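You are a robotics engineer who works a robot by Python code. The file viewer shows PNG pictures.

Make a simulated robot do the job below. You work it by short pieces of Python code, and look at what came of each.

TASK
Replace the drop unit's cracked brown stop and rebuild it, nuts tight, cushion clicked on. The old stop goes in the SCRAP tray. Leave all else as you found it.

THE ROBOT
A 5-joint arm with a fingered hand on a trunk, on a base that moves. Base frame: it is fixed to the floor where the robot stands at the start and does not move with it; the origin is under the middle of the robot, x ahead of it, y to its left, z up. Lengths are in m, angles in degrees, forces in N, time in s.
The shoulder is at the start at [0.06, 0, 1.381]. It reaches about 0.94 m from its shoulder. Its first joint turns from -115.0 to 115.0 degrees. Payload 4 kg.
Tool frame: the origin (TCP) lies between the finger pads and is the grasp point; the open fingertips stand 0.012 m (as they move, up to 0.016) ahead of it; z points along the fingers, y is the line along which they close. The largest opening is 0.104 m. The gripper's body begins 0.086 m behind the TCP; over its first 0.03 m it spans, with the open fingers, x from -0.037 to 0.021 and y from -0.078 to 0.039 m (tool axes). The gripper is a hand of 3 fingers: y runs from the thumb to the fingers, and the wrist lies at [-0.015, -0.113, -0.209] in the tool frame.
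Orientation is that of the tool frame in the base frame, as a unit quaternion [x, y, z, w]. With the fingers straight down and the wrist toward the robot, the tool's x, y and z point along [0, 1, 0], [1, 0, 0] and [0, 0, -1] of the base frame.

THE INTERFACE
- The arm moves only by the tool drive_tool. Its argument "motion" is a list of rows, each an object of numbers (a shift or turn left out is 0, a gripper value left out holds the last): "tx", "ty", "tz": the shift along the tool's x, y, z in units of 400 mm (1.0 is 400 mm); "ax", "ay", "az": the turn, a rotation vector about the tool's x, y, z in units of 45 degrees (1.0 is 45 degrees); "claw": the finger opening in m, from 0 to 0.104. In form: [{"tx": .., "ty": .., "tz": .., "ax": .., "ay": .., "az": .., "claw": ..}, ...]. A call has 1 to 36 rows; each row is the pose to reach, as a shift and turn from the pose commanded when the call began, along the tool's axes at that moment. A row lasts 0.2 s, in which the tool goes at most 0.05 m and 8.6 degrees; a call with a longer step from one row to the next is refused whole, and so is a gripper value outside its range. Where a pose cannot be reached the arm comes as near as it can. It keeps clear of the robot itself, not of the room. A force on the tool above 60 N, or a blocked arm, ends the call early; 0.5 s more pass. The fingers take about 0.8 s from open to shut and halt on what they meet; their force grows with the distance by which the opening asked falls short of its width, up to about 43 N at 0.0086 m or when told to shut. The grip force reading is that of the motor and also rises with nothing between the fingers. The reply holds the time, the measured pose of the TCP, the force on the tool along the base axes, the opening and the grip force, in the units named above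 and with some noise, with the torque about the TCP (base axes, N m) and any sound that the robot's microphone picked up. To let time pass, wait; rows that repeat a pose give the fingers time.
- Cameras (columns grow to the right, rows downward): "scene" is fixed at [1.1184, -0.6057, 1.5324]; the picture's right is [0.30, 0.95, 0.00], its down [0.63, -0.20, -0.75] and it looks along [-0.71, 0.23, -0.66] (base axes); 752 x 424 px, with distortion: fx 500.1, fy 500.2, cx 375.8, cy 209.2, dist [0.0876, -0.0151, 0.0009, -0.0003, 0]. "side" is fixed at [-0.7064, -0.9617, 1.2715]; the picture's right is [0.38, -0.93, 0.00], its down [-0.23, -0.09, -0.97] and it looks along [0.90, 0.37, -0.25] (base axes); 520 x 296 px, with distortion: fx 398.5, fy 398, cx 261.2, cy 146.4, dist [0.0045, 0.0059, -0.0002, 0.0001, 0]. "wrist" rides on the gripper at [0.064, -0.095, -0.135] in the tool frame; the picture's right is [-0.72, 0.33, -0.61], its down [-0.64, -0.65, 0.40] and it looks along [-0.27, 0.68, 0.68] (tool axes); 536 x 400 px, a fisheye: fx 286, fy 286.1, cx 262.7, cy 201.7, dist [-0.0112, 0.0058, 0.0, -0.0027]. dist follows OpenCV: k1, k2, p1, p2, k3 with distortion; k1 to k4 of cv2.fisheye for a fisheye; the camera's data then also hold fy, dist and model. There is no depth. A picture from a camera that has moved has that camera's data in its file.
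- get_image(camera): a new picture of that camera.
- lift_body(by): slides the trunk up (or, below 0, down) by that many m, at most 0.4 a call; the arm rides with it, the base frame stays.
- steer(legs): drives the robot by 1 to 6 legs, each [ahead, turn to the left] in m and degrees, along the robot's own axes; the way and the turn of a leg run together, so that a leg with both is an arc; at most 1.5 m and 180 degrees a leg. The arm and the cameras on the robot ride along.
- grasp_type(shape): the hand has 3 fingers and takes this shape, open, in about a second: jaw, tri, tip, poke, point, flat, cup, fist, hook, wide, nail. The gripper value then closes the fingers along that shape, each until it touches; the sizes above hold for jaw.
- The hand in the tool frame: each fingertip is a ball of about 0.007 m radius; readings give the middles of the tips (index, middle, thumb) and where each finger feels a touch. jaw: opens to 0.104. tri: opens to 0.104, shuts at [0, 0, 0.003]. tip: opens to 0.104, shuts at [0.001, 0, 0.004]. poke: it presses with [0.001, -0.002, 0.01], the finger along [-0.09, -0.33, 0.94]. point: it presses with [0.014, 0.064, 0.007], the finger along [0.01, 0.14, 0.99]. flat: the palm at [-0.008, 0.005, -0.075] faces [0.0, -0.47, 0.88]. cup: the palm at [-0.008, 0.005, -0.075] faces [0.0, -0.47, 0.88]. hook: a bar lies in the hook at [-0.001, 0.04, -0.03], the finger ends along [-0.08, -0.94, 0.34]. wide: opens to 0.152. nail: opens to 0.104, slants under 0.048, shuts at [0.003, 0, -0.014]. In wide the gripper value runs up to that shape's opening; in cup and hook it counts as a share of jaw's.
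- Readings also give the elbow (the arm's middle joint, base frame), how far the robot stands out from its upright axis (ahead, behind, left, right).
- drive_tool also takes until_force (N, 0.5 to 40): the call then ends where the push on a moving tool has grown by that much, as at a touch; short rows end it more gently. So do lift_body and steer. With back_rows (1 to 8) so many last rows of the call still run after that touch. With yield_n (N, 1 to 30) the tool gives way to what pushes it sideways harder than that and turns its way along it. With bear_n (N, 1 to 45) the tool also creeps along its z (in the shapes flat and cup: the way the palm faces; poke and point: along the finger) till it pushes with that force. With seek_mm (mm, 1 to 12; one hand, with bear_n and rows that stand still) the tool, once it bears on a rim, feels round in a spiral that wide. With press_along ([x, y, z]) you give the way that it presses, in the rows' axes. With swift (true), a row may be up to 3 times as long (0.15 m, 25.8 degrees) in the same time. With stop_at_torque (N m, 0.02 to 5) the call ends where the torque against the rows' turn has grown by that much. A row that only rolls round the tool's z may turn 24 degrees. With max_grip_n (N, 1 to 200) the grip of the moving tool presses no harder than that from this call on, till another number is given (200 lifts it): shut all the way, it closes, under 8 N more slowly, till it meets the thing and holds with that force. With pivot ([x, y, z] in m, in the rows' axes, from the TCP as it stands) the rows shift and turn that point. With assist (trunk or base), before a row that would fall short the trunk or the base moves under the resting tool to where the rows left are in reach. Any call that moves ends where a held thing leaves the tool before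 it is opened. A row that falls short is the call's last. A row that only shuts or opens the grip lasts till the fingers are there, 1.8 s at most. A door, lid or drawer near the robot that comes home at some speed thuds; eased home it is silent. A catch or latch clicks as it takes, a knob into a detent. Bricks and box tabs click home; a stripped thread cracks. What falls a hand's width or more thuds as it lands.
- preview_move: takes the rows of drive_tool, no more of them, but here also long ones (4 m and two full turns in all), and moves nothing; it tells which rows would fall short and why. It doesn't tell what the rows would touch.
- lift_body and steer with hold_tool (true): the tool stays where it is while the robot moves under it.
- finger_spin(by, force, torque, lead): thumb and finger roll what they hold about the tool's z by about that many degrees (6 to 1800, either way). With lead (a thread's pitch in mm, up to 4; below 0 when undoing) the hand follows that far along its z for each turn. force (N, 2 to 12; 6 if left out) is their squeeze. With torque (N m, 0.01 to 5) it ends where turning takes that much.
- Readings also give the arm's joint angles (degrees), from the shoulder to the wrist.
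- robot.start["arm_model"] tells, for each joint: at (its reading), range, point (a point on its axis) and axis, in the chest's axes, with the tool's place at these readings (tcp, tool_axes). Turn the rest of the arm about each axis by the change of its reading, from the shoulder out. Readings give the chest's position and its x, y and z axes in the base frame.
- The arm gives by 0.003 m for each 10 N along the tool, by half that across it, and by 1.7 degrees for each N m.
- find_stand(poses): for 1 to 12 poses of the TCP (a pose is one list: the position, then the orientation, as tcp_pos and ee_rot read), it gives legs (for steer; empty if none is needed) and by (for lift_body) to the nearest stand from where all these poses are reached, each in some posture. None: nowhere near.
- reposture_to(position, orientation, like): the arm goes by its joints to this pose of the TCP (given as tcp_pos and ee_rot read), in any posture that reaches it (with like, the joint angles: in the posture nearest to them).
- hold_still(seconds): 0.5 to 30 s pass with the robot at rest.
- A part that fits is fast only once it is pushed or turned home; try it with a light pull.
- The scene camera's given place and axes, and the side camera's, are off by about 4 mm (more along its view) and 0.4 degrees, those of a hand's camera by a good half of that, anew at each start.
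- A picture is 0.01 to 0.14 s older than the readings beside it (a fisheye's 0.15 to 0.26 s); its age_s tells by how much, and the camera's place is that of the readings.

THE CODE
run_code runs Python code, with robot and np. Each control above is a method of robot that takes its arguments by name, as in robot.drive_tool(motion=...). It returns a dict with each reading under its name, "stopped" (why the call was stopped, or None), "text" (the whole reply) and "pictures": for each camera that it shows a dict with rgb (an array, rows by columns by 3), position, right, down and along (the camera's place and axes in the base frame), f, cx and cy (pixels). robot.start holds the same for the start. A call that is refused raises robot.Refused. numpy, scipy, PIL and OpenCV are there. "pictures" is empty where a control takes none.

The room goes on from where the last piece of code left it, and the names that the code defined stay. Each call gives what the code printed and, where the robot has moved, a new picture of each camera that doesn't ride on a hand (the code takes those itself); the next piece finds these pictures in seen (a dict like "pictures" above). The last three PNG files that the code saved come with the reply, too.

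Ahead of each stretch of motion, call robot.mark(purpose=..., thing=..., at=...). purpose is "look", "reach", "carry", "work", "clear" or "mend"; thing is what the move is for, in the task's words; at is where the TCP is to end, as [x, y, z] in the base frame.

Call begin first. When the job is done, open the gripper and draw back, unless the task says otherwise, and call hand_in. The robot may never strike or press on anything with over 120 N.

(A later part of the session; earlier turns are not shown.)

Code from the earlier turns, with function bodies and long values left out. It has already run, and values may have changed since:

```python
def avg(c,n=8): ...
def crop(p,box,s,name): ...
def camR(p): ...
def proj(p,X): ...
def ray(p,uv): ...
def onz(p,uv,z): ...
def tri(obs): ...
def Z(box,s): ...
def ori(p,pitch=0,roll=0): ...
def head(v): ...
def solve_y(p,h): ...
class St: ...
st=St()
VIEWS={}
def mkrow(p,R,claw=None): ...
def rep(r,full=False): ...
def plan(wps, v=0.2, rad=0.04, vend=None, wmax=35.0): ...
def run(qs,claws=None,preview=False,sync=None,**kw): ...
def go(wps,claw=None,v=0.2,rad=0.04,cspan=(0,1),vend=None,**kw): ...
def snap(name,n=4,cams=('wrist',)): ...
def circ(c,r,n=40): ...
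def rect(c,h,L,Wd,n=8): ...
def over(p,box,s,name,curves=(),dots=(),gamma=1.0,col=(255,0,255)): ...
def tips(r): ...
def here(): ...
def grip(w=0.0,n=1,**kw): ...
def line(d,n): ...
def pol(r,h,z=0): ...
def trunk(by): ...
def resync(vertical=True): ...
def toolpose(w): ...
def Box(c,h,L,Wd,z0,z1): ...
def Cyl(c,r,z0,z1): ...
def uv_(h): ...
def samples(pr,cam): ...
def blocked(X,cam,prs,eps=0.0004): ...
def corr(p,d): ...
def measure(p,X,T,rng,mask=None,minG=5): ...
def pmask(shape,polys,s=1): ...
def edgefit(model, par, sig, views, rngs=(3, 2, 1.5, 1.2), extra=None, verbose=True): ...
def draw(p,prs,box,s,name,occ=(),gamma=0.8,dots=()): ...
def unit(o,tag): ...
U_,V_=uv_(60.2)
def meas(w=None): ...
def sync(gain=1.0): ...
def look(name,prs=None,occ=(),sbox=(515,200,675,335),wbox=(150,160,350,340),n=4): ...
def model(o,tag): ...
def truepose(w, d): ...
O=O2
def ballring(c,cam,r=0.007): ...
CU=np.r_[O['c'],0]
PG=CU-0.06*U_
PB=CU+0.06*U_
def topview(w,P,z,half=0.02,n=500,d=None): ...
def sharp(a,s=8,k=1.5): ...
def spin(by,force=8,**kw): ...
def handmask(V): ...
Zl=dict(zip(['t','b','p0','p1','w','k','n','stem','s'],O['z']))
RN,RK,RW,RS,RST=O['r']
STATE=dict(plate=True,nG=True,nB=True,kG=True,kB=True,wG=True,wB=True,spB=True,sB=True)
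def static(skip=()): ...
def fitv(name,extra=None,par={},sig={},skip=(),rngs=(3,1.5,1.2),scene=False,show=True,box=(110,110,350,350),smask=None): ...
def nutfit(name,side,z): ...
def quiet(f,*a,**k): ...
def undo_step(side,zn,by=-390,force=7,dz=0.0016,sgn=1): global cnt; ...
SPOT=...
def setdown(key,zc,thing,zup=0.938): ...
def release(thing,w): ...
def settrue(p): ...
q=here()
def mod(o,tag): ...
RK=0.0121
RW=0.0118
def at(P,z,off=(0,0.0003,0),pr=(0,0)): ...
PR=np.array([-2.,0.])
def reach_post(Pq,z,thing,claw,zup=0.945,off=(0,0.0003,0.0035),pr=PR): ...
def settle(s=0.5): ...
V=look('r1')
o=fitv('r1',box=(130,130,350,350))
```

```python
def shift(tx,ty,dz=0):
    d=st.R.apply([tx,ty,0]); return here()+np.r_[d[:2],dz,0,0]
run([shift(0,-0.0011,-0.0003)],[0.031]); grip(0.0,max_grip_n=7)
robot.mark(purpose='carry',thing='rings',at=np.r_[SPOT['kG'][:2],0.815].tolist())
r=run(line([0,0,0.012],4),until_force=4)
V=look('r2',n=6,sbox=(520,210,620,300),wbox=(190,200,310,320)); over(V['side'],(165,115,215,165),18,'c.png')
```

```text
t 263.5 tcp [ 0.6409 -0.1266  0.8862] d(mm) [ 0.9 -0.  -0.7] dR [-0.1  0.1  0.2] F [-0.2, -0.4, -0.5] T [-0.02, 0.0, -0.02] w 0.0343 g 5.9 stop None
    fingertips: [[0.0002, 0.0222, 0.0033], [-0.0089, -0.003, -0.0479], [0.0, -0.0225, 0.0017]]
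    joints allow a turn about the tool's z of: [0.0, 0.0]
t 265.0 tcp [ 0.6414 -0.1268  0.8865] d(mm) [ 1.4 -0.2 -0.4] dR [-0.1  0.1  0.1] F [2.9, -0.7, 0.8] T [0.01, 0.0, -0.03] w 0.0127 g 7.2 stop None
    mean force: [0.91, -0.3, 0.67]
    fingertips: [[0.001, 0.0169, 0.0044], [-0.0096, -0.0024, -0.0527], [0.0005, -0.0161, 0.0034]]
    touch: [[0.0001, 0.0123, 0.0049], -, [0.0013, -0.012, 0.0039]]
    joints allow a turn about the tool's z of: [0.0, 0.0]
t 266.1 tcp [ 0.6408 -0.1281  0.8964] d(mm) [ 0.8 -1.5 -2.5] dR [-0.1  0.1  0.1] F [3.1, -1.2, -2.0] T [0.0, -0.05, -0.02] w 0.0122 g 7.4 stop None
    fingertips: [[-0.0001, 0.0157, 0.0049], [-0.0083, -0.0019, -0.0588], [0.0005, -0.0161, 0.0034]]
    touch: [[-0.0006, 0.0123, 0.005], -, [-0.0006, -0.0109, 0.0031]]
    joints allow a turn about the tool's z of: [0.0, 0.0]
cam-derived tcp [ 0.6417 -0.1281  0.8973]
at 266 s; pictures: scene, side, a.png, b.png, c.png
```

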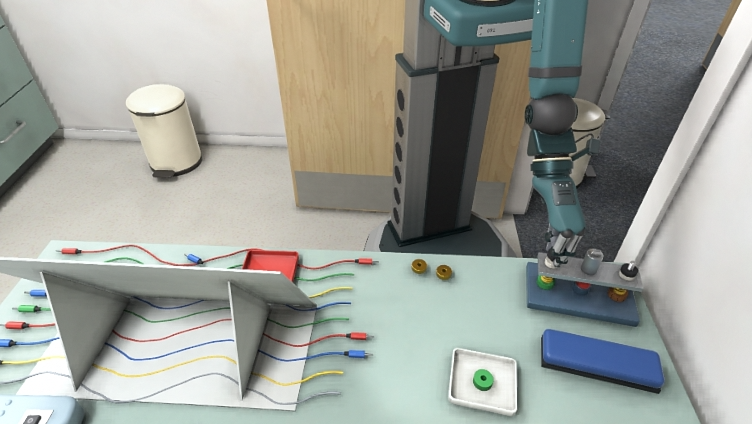

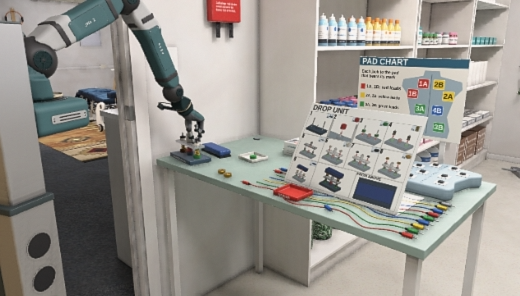

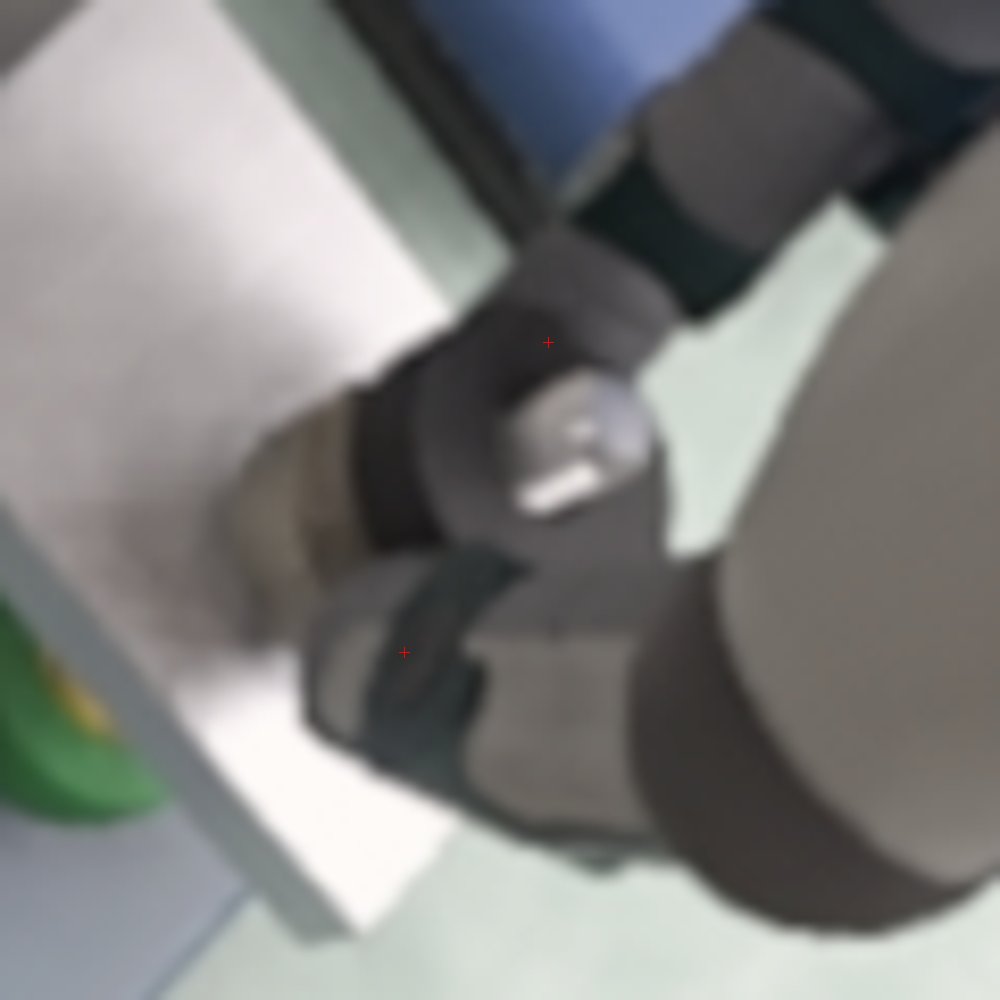

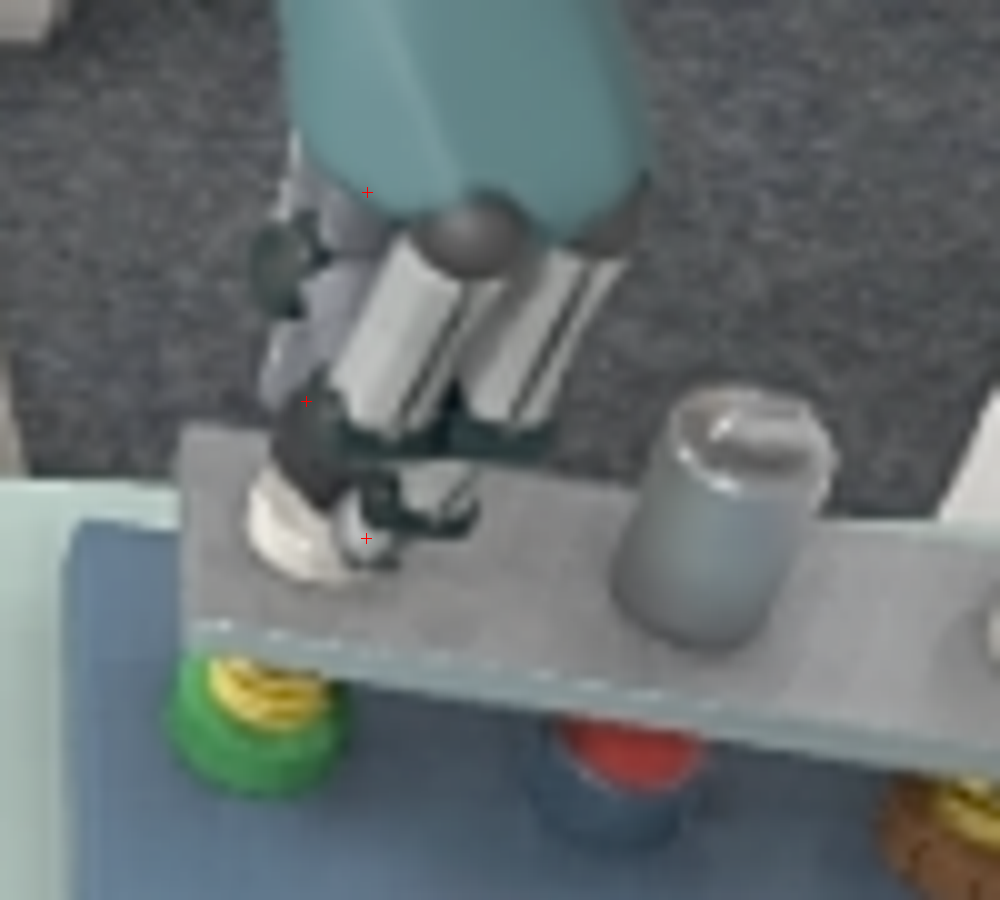

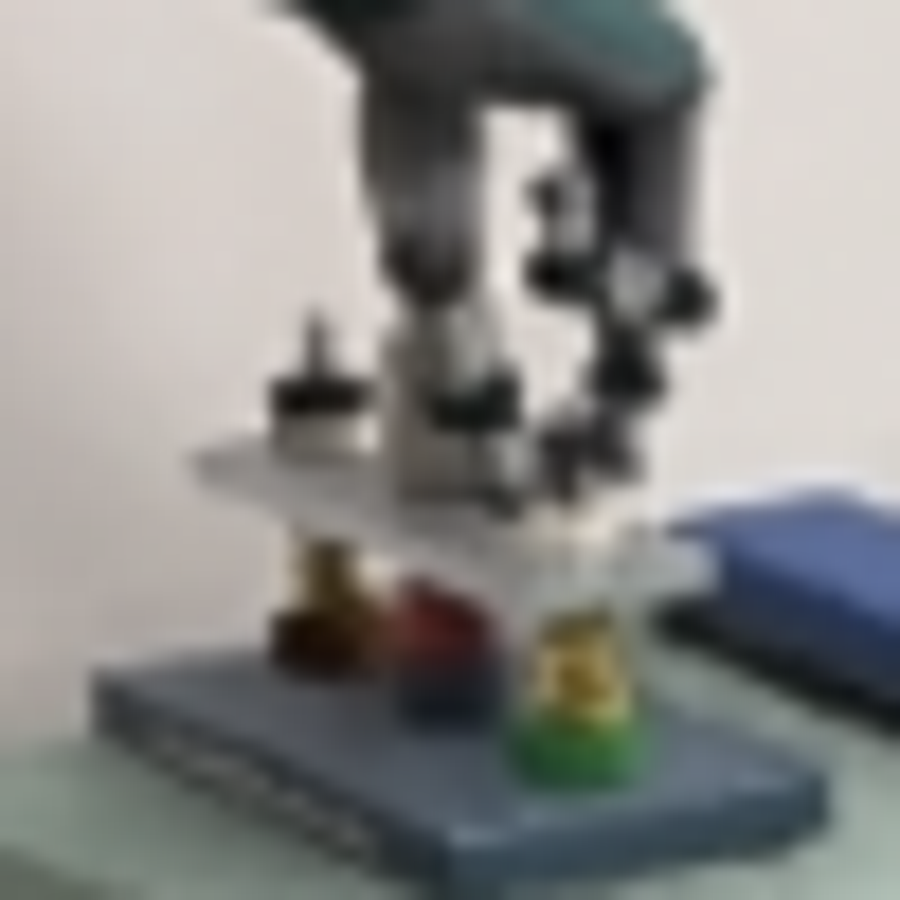

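```python
o=fitv('r2',lambda o:[Cyl(PG,RK,o['zk']-0.0088,o['zk']),Cyl(PG,RW,o['zw']-0.009,o['zw'])],dict(zk=0.902,zw=0.8838),dict(zk=.002,zw=.002),skip=('kG','wG'),box=(190,200,310,320))
V=VIEWS['r2']; a=V['wrist']['rgb']; over(V['wrist'],(200,220,290,310),11,'b.png',gamma=0.5)
over(V['scene'],(535,235,580,280),20,'c.png',gamma=0.6)
```

```text
[('w', 303, 0.29)]
zk 0.9002280346045808 +- [0.0003]
zw 0.8832802753831865 +- [0.0007]
true tcp [ 0.6414 -0.1272  0.8956] true-cmd [ 1.3 -0.7 -3.3] tilt [-0.23  0.1   0.07]
post G in tool (mm) [0.32 0.07]
at 266 s; pictures: a.png, b.png, c.png
```

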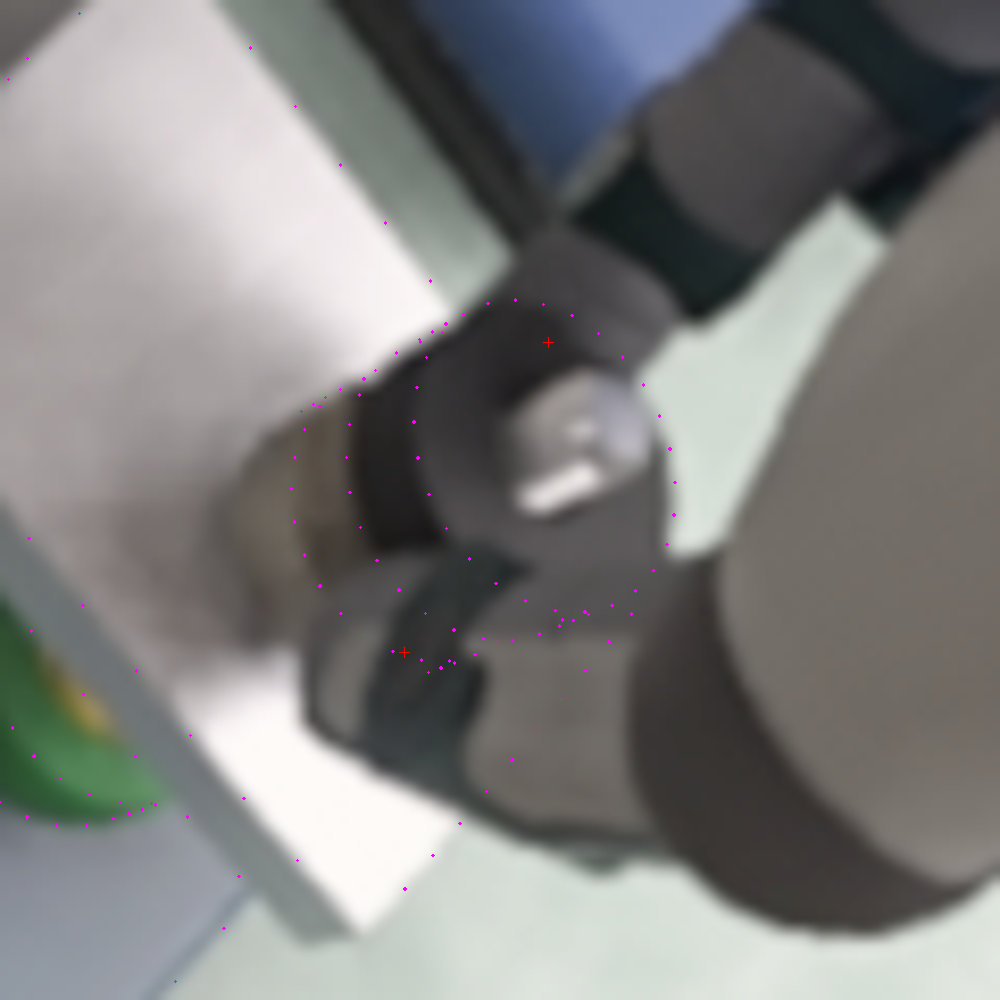

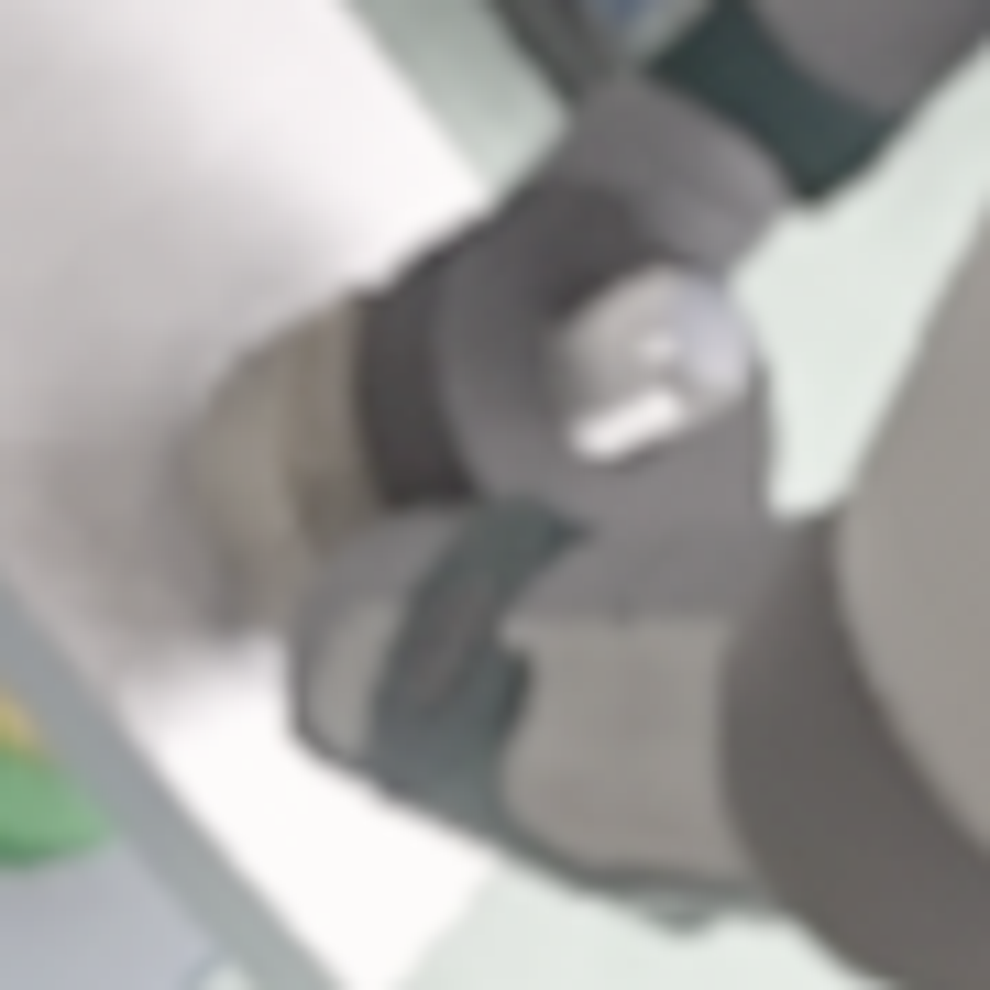

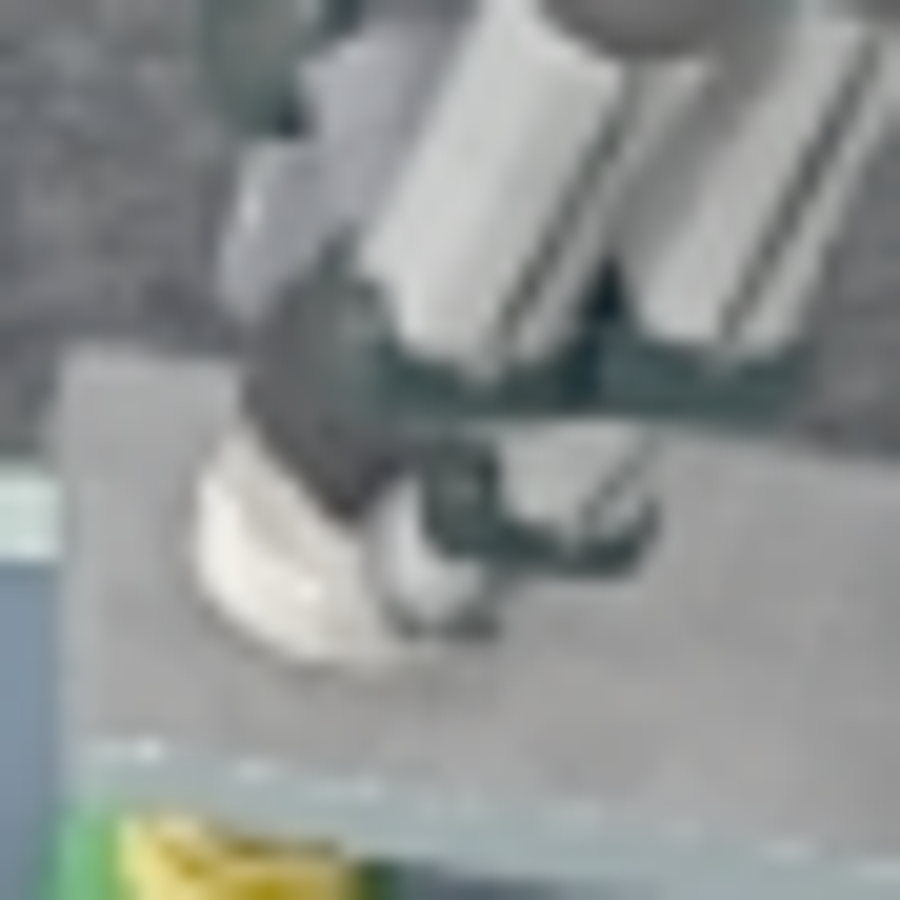

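```python
robot.mark(purpose='mend',thing='black ring',at=at(PG,0.8927).tolist())
q0=here(); q1=shift(-0.0002,0.0011,-0.0105)
run([q0+(q1-q0)*f for f in(.35,.7,1)])
grip(0.032)
run([here()+[0,0,0.0045,0,0]],[0.031])
grip(0.0,max_grip_n=7); settle()
snap('r3',4,cams=('wrist','scene','side'))
o=fitv('r3',lambda o:[Cyl(PG,RK,o['zk']-0.0088,o['zk'])],dict(zk=0.8926),dict(zk=.001),skip=('kG',),box=(190,200,310,320))
```

```text
t 267.0 tcp [ 0.6424 -0.1279  0.8888] d(mm) [ 1.3 -0.9  0.4] dR [-0.1  0.1  0.1] F [1.8, 0.8, 1.1] T [0.0, -0.03, 0.01] w 0.0121 g 7.1 stop None
    fingertips: [[0.0006, 0.0141, 0.0046], [-0.0083, -0.0019, -0.0588], [0.0005, -0.0161, 0.0034]]
    touch: [[-0.0002, 0.0119, 0.0036], -, [-0.0009, -0.0107, 0.0033]]
    joints allow a turn about the tool's z of: [0.0, 0.0]
t 268.2 tcp [ 0.6422 -0.1278  0.8883] d(mm) [ 1.1 -0.8 -0.1] dR [-0.1  0.1  0.1] F [0.4, 0.0, 0.3] T [0.02, -0.03, 0.01] w 0.0316 g 0.0 stop None
    mean force: [0.5, -0.14, 0.53]
    fingertips: [[0.0003, 0.024, 0.0042], [-0.009, -0.0046, -0.0476], [0.0, -0.0259, 0.0027]]
    joints allow a turn about the tool's z of: [0.0, 0.0]
t 268.9 tcp [ 0.6419 -0.1284  0.893 ] d(mm) [ 0.8 -1.4  0.1] dR [-0.1  0.1  0.1] F [0.6, 0.1, -0.3] T [-0.02, 0.0, -0.02] w 0.0306 g 0.0 stop None
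    fingertips: [[-0.0006, 0.0226, 0.0048], [-0.0094, -0.0044, -0.0473], [-0.0001, -0.024, 0.0032]]
    joints allow a turn about the tool's z of: [0.0, 0.0]
t 270.2 tcp [ 0.6422 -0.1283  0.8926] d(mm) [ 1.1 -1.3 -0.3] dR [-0.1  0.1  0.1] F [1.6, -0.8, -0.6] T [0.01, -0.02, -0.03] w 0.0188 g 6.9 stop None
    mean force: [0.64, -0.03, 0.14]
    fingertips: [[-0.0006, 0.0154, 0.0042], [-0.0083, -0.0041, -0.052], [0.0005, -0.0179, 0.0033]]
    touch: [[-0.0004, 0.0114, 0.0041], -, [-0.0003, -0.0122, 0.0027]]
    joints allow a turn about the tool's z of: [0.0, 0.0]
t 270.7 tcp [ 0.6421 -0.1283  0.8927] d(mm) [ 1.  -1.3 -0.2] dR [-0.1  0.1  0.1] F [0.9, 0.5, 0.1] T [0.01, -0.01, 0.07] w 0.0184 g 7.6 stop None
    mean force: [1.27, 0.47, 0.12]
    fingertips: [[-0.0006, 0.0154, 0.0042], [-0.0074, -0.0041, -0.0565], [0.0005, -0.0179, 0.0033]]
    touch: [[-0.0003, 0.0111, 0.0037], -, [-0.0005, -0.0121, 0.0036]]
[('w', 303, 0.29)]
zk 0.8921127092191663 +- [0.0004]
true tcp [ 0.6426 -0.1272  0.8928] true-cmd [ 1.6 -0.2 -0.1] tilt [-0.22  0.05  0.09]
post G in tool (mm) [ 0.   -1.15]
at 271 s; pictures: scene, side, a.png
```

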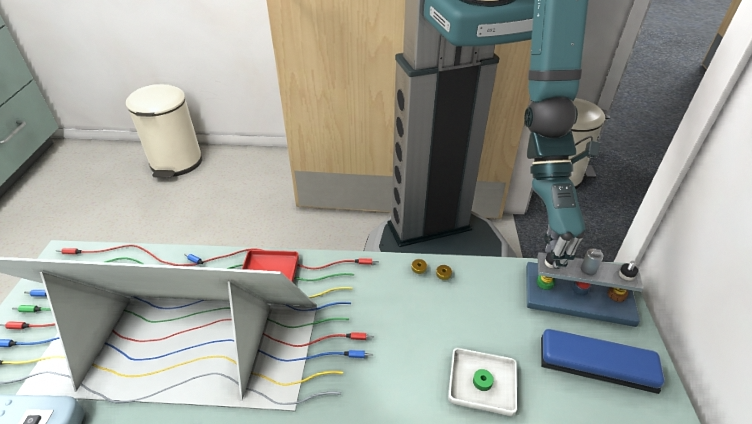

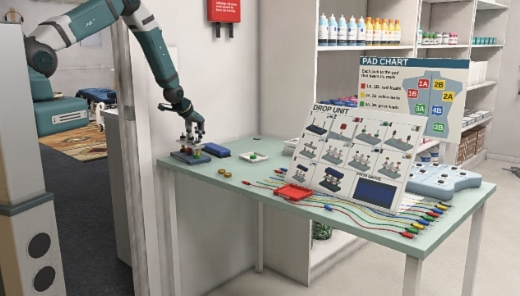

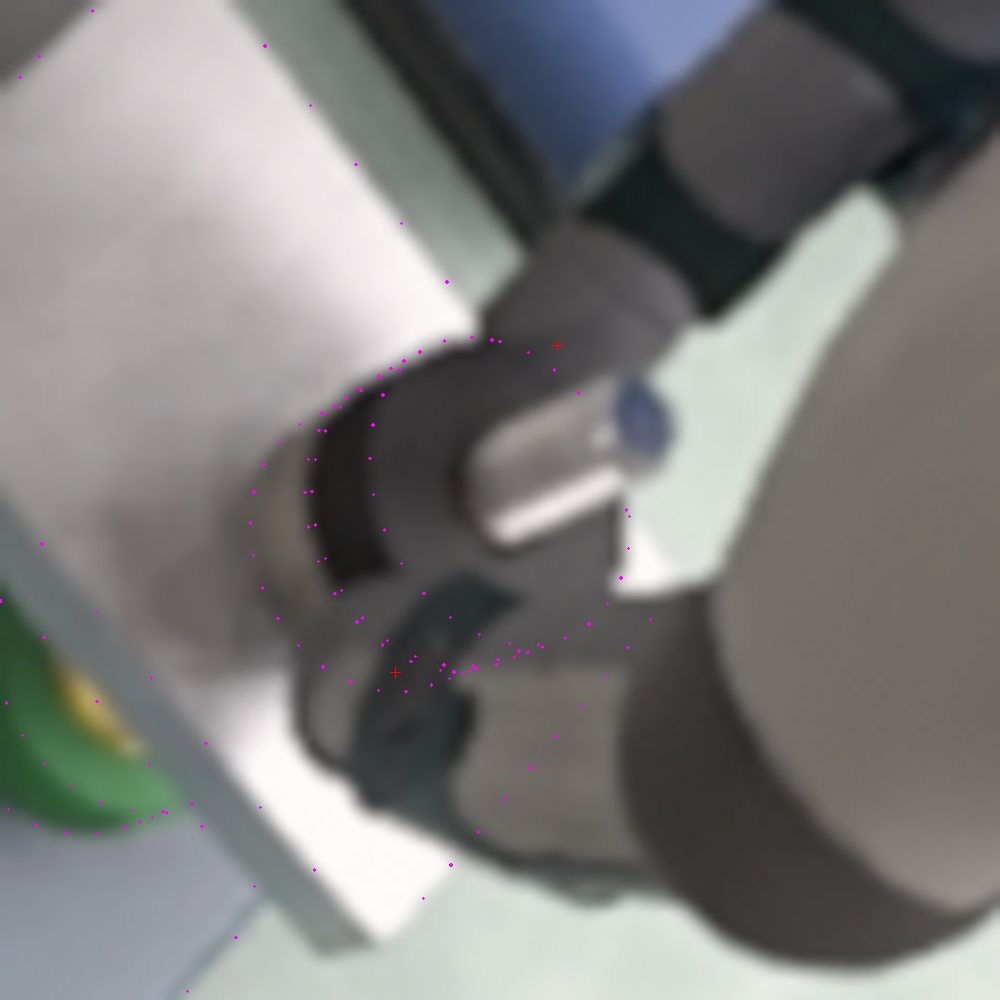

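```python
def mf(r=None):
    r=r or st.r; return np.array(r.get('mean force',r['wrist_force']),float)
def liftoff(h,n,k=0.0004,**kw):
    F=mf(); d=np.clip(F[:2]*k,-0.0012,0.0012); q=here()+np.r_[d,0,0,0]
    zs=h*np.linspace(0,1,n+1)[1:]**1.3
    return run([q+[0,0,z,0,0] for z in zs],**kw)
robot.mark(purpose='carry',thing='black ring',at=np.r_[SPOT['kG'][:2],0.815].tolist())
r=liftoff(0.030,7,until_force=5)
V=look('r4',n=4,sbox=(520,200,620,290),wbox=(190,200,310,320))
```

```text
t 272.4 tcp [ 0.6422 -0.1272  0.921 ] d(mm) [ 0.6 -0.4 -1.9] dR [-0.1  0.1  0.2] F [0.2, -0.2, 0.3] T [0.01, 0.01, 0.01] w 0.018 g 7.6 stop None
    fingertips: [[-0.0006, 0.0154, 0.0042], [-0.0083, -0.0028, -0.0579], [-0.0001, -0.0164, 0.0028]]
    touch: [[0.0006, 0.0117, 0.0038], -, [-0.0001, -0.0108, 0.0026]]
    joints allow a turn about the tool's z of: [0.0, 0.0]
cam-derived tcp [ 0.6425 -0.1266  0.9222]
at 272 s; pictures: scene, side, a.png, b.png
```

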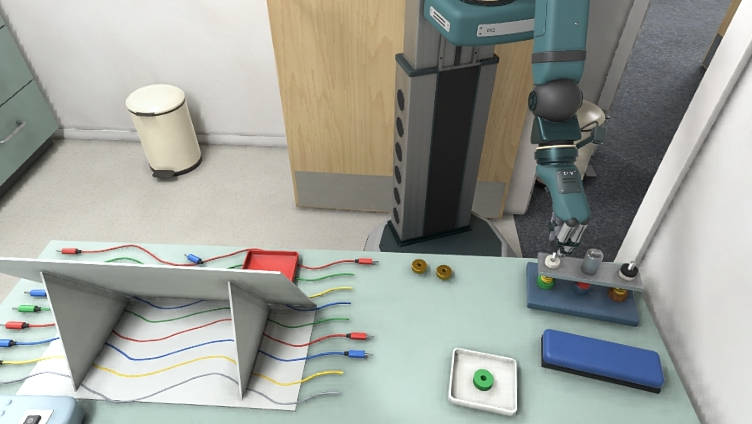

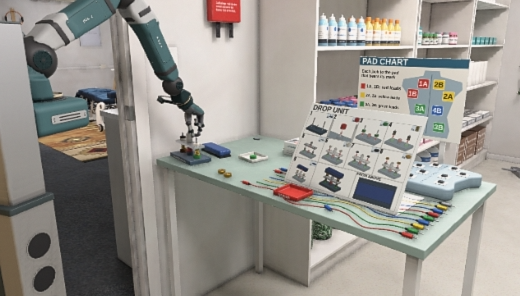

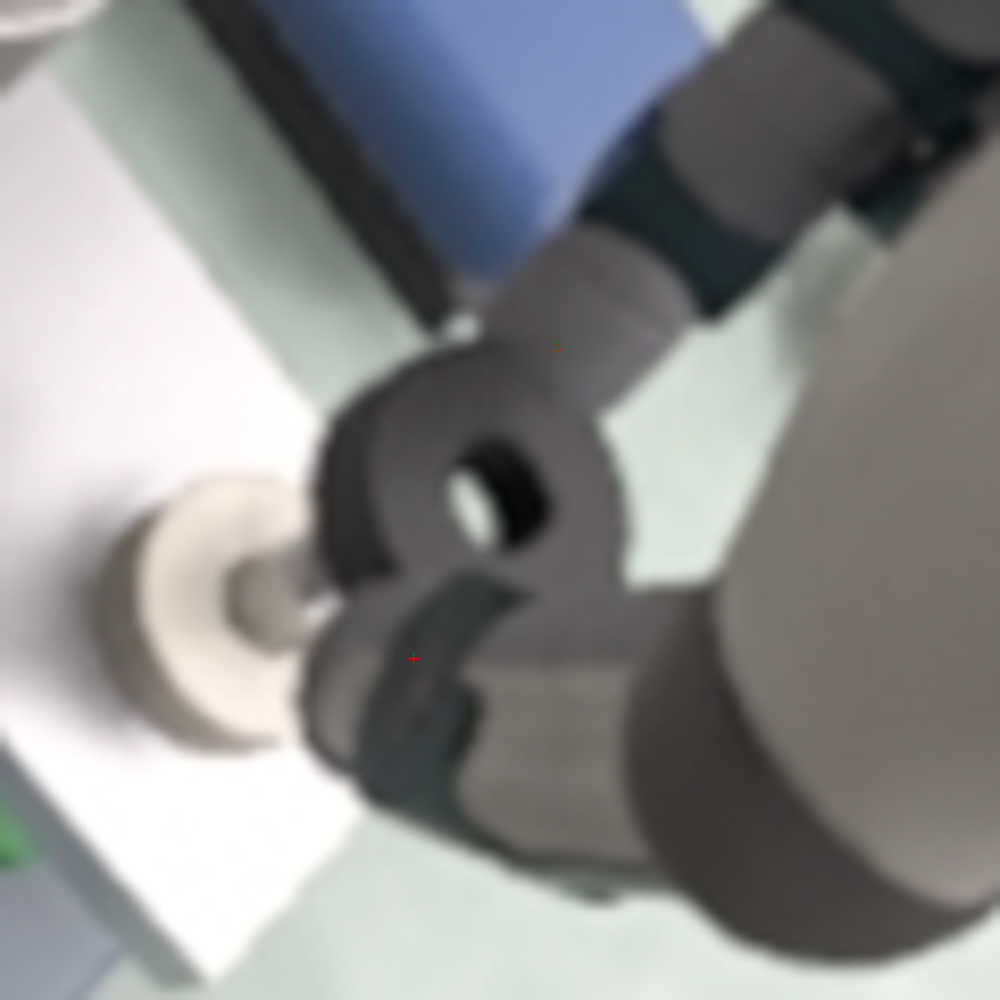

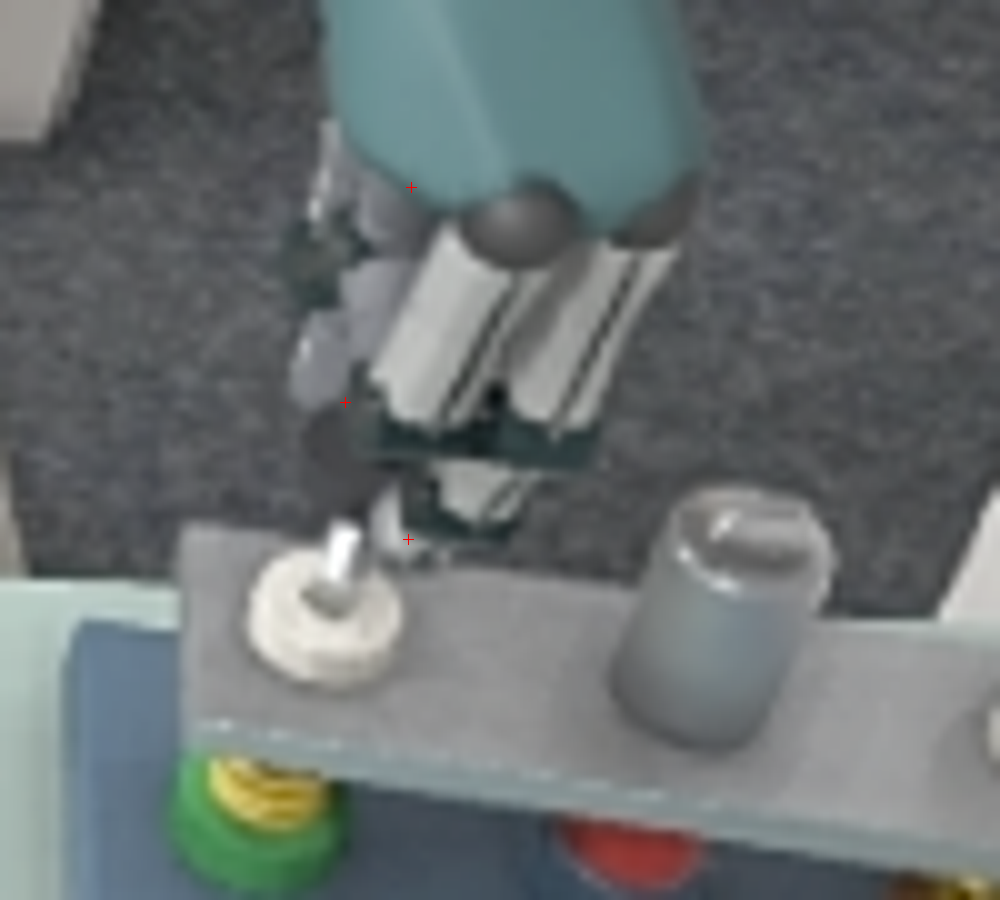

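```python
STATE['kG']=False
r=setdown('kG',0.8148,'black ring')
snap('p3',2)
settrue([st.p[0],st.p[1],(st.p[2]+toolpose(VIEWS['p3']['wrist'])[0][2])/2])
release('black ring',0.036)
def reach_post(Pq,z,thing,claw,zup=0.945,off=(0,-0.0003,0.0035),pr=PR):
    T=at(Pq,z,off,pr); robot.mark(purpose='reach',thing=thing,at=T.tolist())
    p=st.p.copy(); a=np.r_[p[:2],zup]; b=np.r_[T[:2],zup]; ua=(a-CU)@U_; ub=(b-CU)@U_
    f=np.clip((-0.105-ua)/(ub-ua),0.15,0.9)
    return go([(np.r_[p[:2],p[2]+0.05],st.pr),(a+(b-a)*f,pr),(b,pr),(T,pr)],rad=[0.03,0.04,0.016],v=0.18,claw=claw,cspan=(0.2,0.6))
reach_post(PB,0.8925,'black ring',0.036)
settle()
V=look('r5',sbox=(400,200,680,335)); o=fitv('r5',box=(150,170,330,350))
```

```text
t 274.7 tcp [ 0.5743 -0.2406  0.8216] d(mm) [-0.5 -0.6  0.8] dR [-0.2  0.   0.1] F [-0.6, 0.5, 0.6] T [-0.03, 0.0, 0.0] w 0.018 g 7.4 stop None
    fingertips: [[-0.0006, 0.0154, 0.0042], [-0.0083, -0.0028, -0.0579], [-0.0001, -0.0164, 0.0028]]
    touch: [[0.0002, 0.011, 0.0038], -, [-0.0002, -0.0115, 0.003]]
    joints allow a turn about the tool's z of: [0.0, 0.0]
t 276.2 tcp [ 0.5749 -0.2414  0.8124] d(mm) [ 0.1 -1.4  2.6] dR [-0.2  0.   0.3] F [-0.7, 0.6, 1.7] T [0.02, -0.01, 0.01] w 0.018 g 6.8 stop stopped in row 5: the force on the tool changed by as much as was asked; the commanded pose now lies on the row's line, as far along as the tool got
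    fingertips: [[-0.0006, 0.0154, 0.0042], [-0.0083, -0.0028, -0.0579], [-0.0001, -0.0164, 0.0028]]
    touch: [[0.0002, 0.011, 0.004], -, [-0.0005, -0.0133, 0.0038]]
    joints allow a turn about the tool's z of: [0.0, 0.0]
    stopped in row 5: the force on the tool changed by as much as was asked; the commanded pose now lies on the row's line, as far along as the tool got
t 277.8 tcp [ 0.5749 -0.2414  0.8125] d(mm) [ 0.1 -1.4 -0. ] dR [-0.2  0.   0.3] F [-0.1, -0.7, 1.0] T [0.04, 0.06, -0.02] w 0.0394 g 0.1 stop None
    mean force: [0.23, -0.09, 0.91]
    fingertips: [[-0.0002, 0.0256, 0.0046], [-0.0087, -0.0035, -0.0486], [-0.0004, -0.0305, 0.0029]]
    touch: [-, -, [0.0037, -0.0336, 0.0116]]
    joints allow a turn about the tool's z of: [0.0, 0.0]
t 280.9 tcp [ 0.7017 -0.0238  0.8925] d(mm) [ 0.4 -1.   0. ] dR [-0.   0.1  0.2] F [0.2, -0.4, -0.2] T [0.02, -0.02, -0.03] w 0.0366 g 0.0 stop None
    fingertips: [[0.0004, 0.0251, 0.0042], [-0.0087, -0.0035, -0.0486], [-0.0001, -0.0269, 0.0025]]
    joints allow a turn about the tool's z of: [0.0, 0.0]
t 281.4 tcp [ 0.7015 -0.024   0.892 ] d(mm) [ 0.2 -1.2 -0.5] dR [-0.   0.1  0.2] F [0.0, 0.1, 0.3] T [-0.03, 0.02, 0.01] w 0.0366 g 0.1 stop None
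    mean force: [0.11, -0.14, 0.34]
    fingertips: [[0.0004, 0.0251, 0.0042], [-0.0087, -0.0035, -0.0486], [-0.0001, -0.0269, 0.0025]]
cam-derived tcp [ 0.7023 -0.023   0.8904]
[('w', 189, 0.3)]
true tcp [ 0.702  -0.0221  0.8906] true-cmd [ 0.7  0.7 -1.9] tilt [-0.14  0.1   0.09]
post B in tool (mm) [-0.71 -0.84]
at 281 s; pictures: scene, side, b.png, a.png
```

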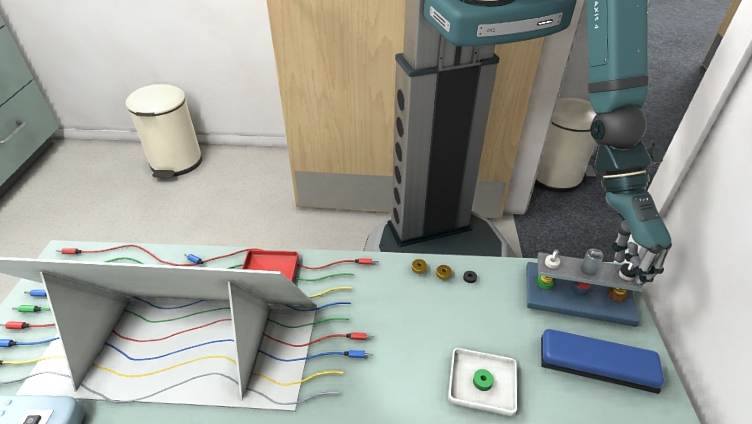

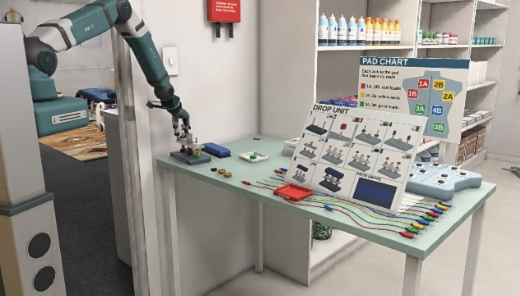

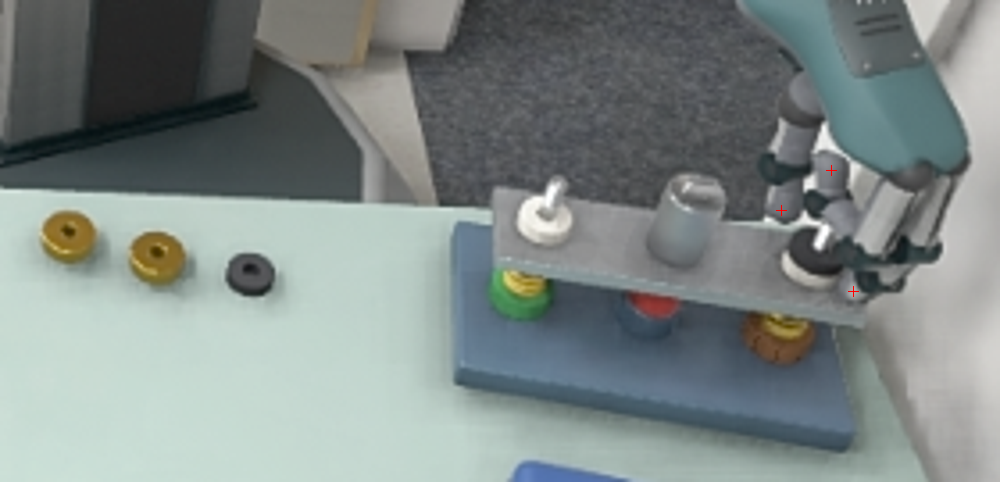

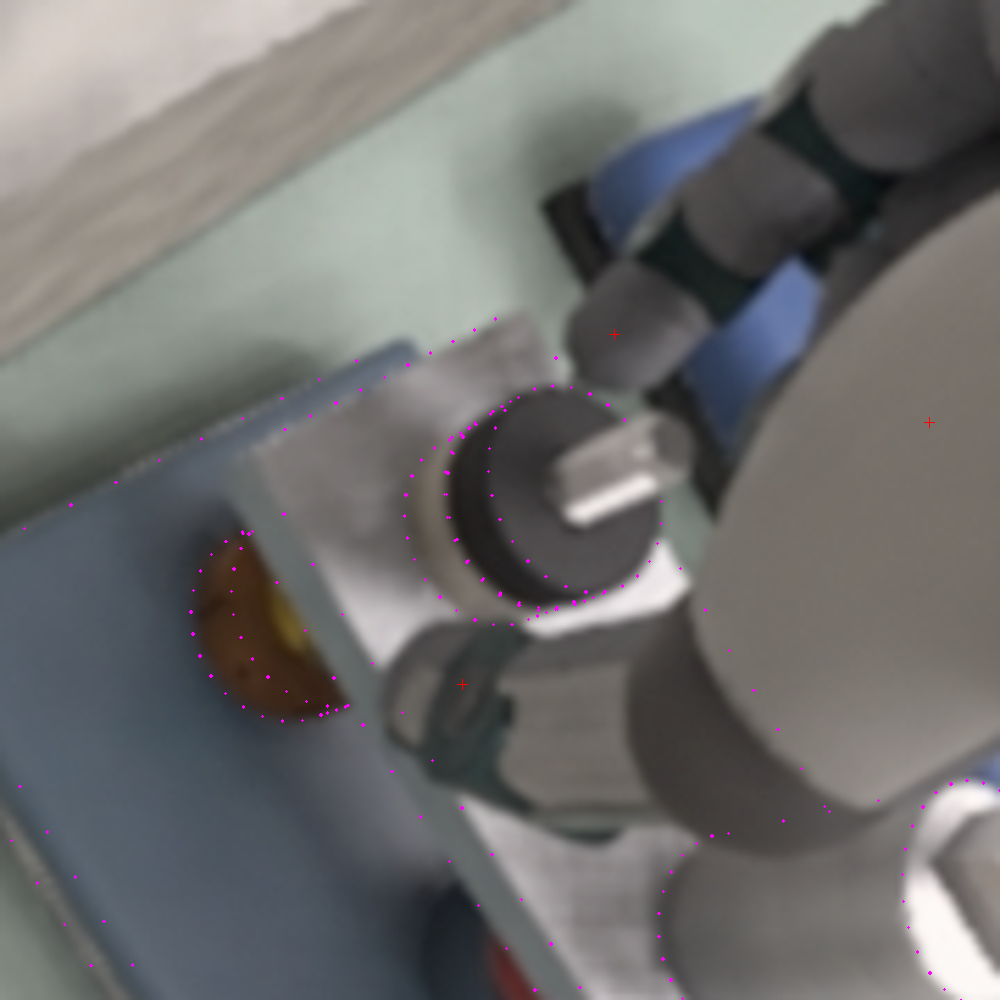

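```python
run([shift(-0.0006,0.0002,0.0008)],[0.031]); grip(0.0,max_grip_n=7)
F=np.array(st.r['wrist_force'])
robot.mark(purpose='carry',thing='black ring',at=np.r_[SPOT['kB'][:2],0.813].tolist())
r=liftoff(0.030,7,k=0.0007,until_force=5)
V=look('r6',n=4,sbox=(590,210,690,300),wbox=(190,200,310,320))
```

```text
t 282.0 tcp [ 0.7017 -0.0239  0.894 ] d(mm) [ 0.2 -0.5  0.7] dR [-0.   0.1  0.1] F [-0.9, 0.6, 0.2] T [0.02, 0.02, -0.01] w 0.0323 g 0.0 stop None
    fingertips: [[0.0005, 0.0213, 0.0039], [-0.0087, -0.0035, -0.0486], [0.0014, -0.0242, 0.0029]]
    joints allow a turn about the tool's z of: [0.0, 0.0]
t 283.1 tcp [ 0.702  -0.0238  0.8936] d(mm) [ 0.5 -0.4  0.3] dR [-0.   0.1  0.1] F [1.6, -0.4, 0.2] T [0.02, -0.02, -0.03] w 0.0204 g 7.1 stop None
    mean force: [0.37, 0.25, -0.07]
    fingertips: [[-0.0002, 0.0158, 0.0043], [-0.0091, -0.0047, -0.0493], [-0.0002, -0.0169, 0.0021]]
    touch: [[0.0, 0.0114, 0.0045], -, [0.0015, -0.0105, 0.003]]
    joints allow a turn about the tool's z of: [0.0, 0.0]
t 284.9 tcp [ 0.7028 -0.023   0.9233] d(mm) [1.  0.3 0. ] dR [-0.   0.1  0.1] F [0.0, -0.1, 0.1] T [-0.02, 0.0, -0.03] w 0.0202 g 6.6 stop None
    fingertips: [[-0.0002, 0.0158, 0.0043], [-0.0076, -0.0031, -0.0589], [-0.0002, -0.0169, 0.0021]]
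    touch: [[0.0003, 0.0122, 0.0046], -, [0.0001, -0.0113, 0.0026]]
    joints allow a turn about the tool's z of: [0.0, 0.0]
cam-derived tcp [ 0.7026 -0.0231  0.9238]
at 285 s; pictures: scene, side, a.png, b.png
```

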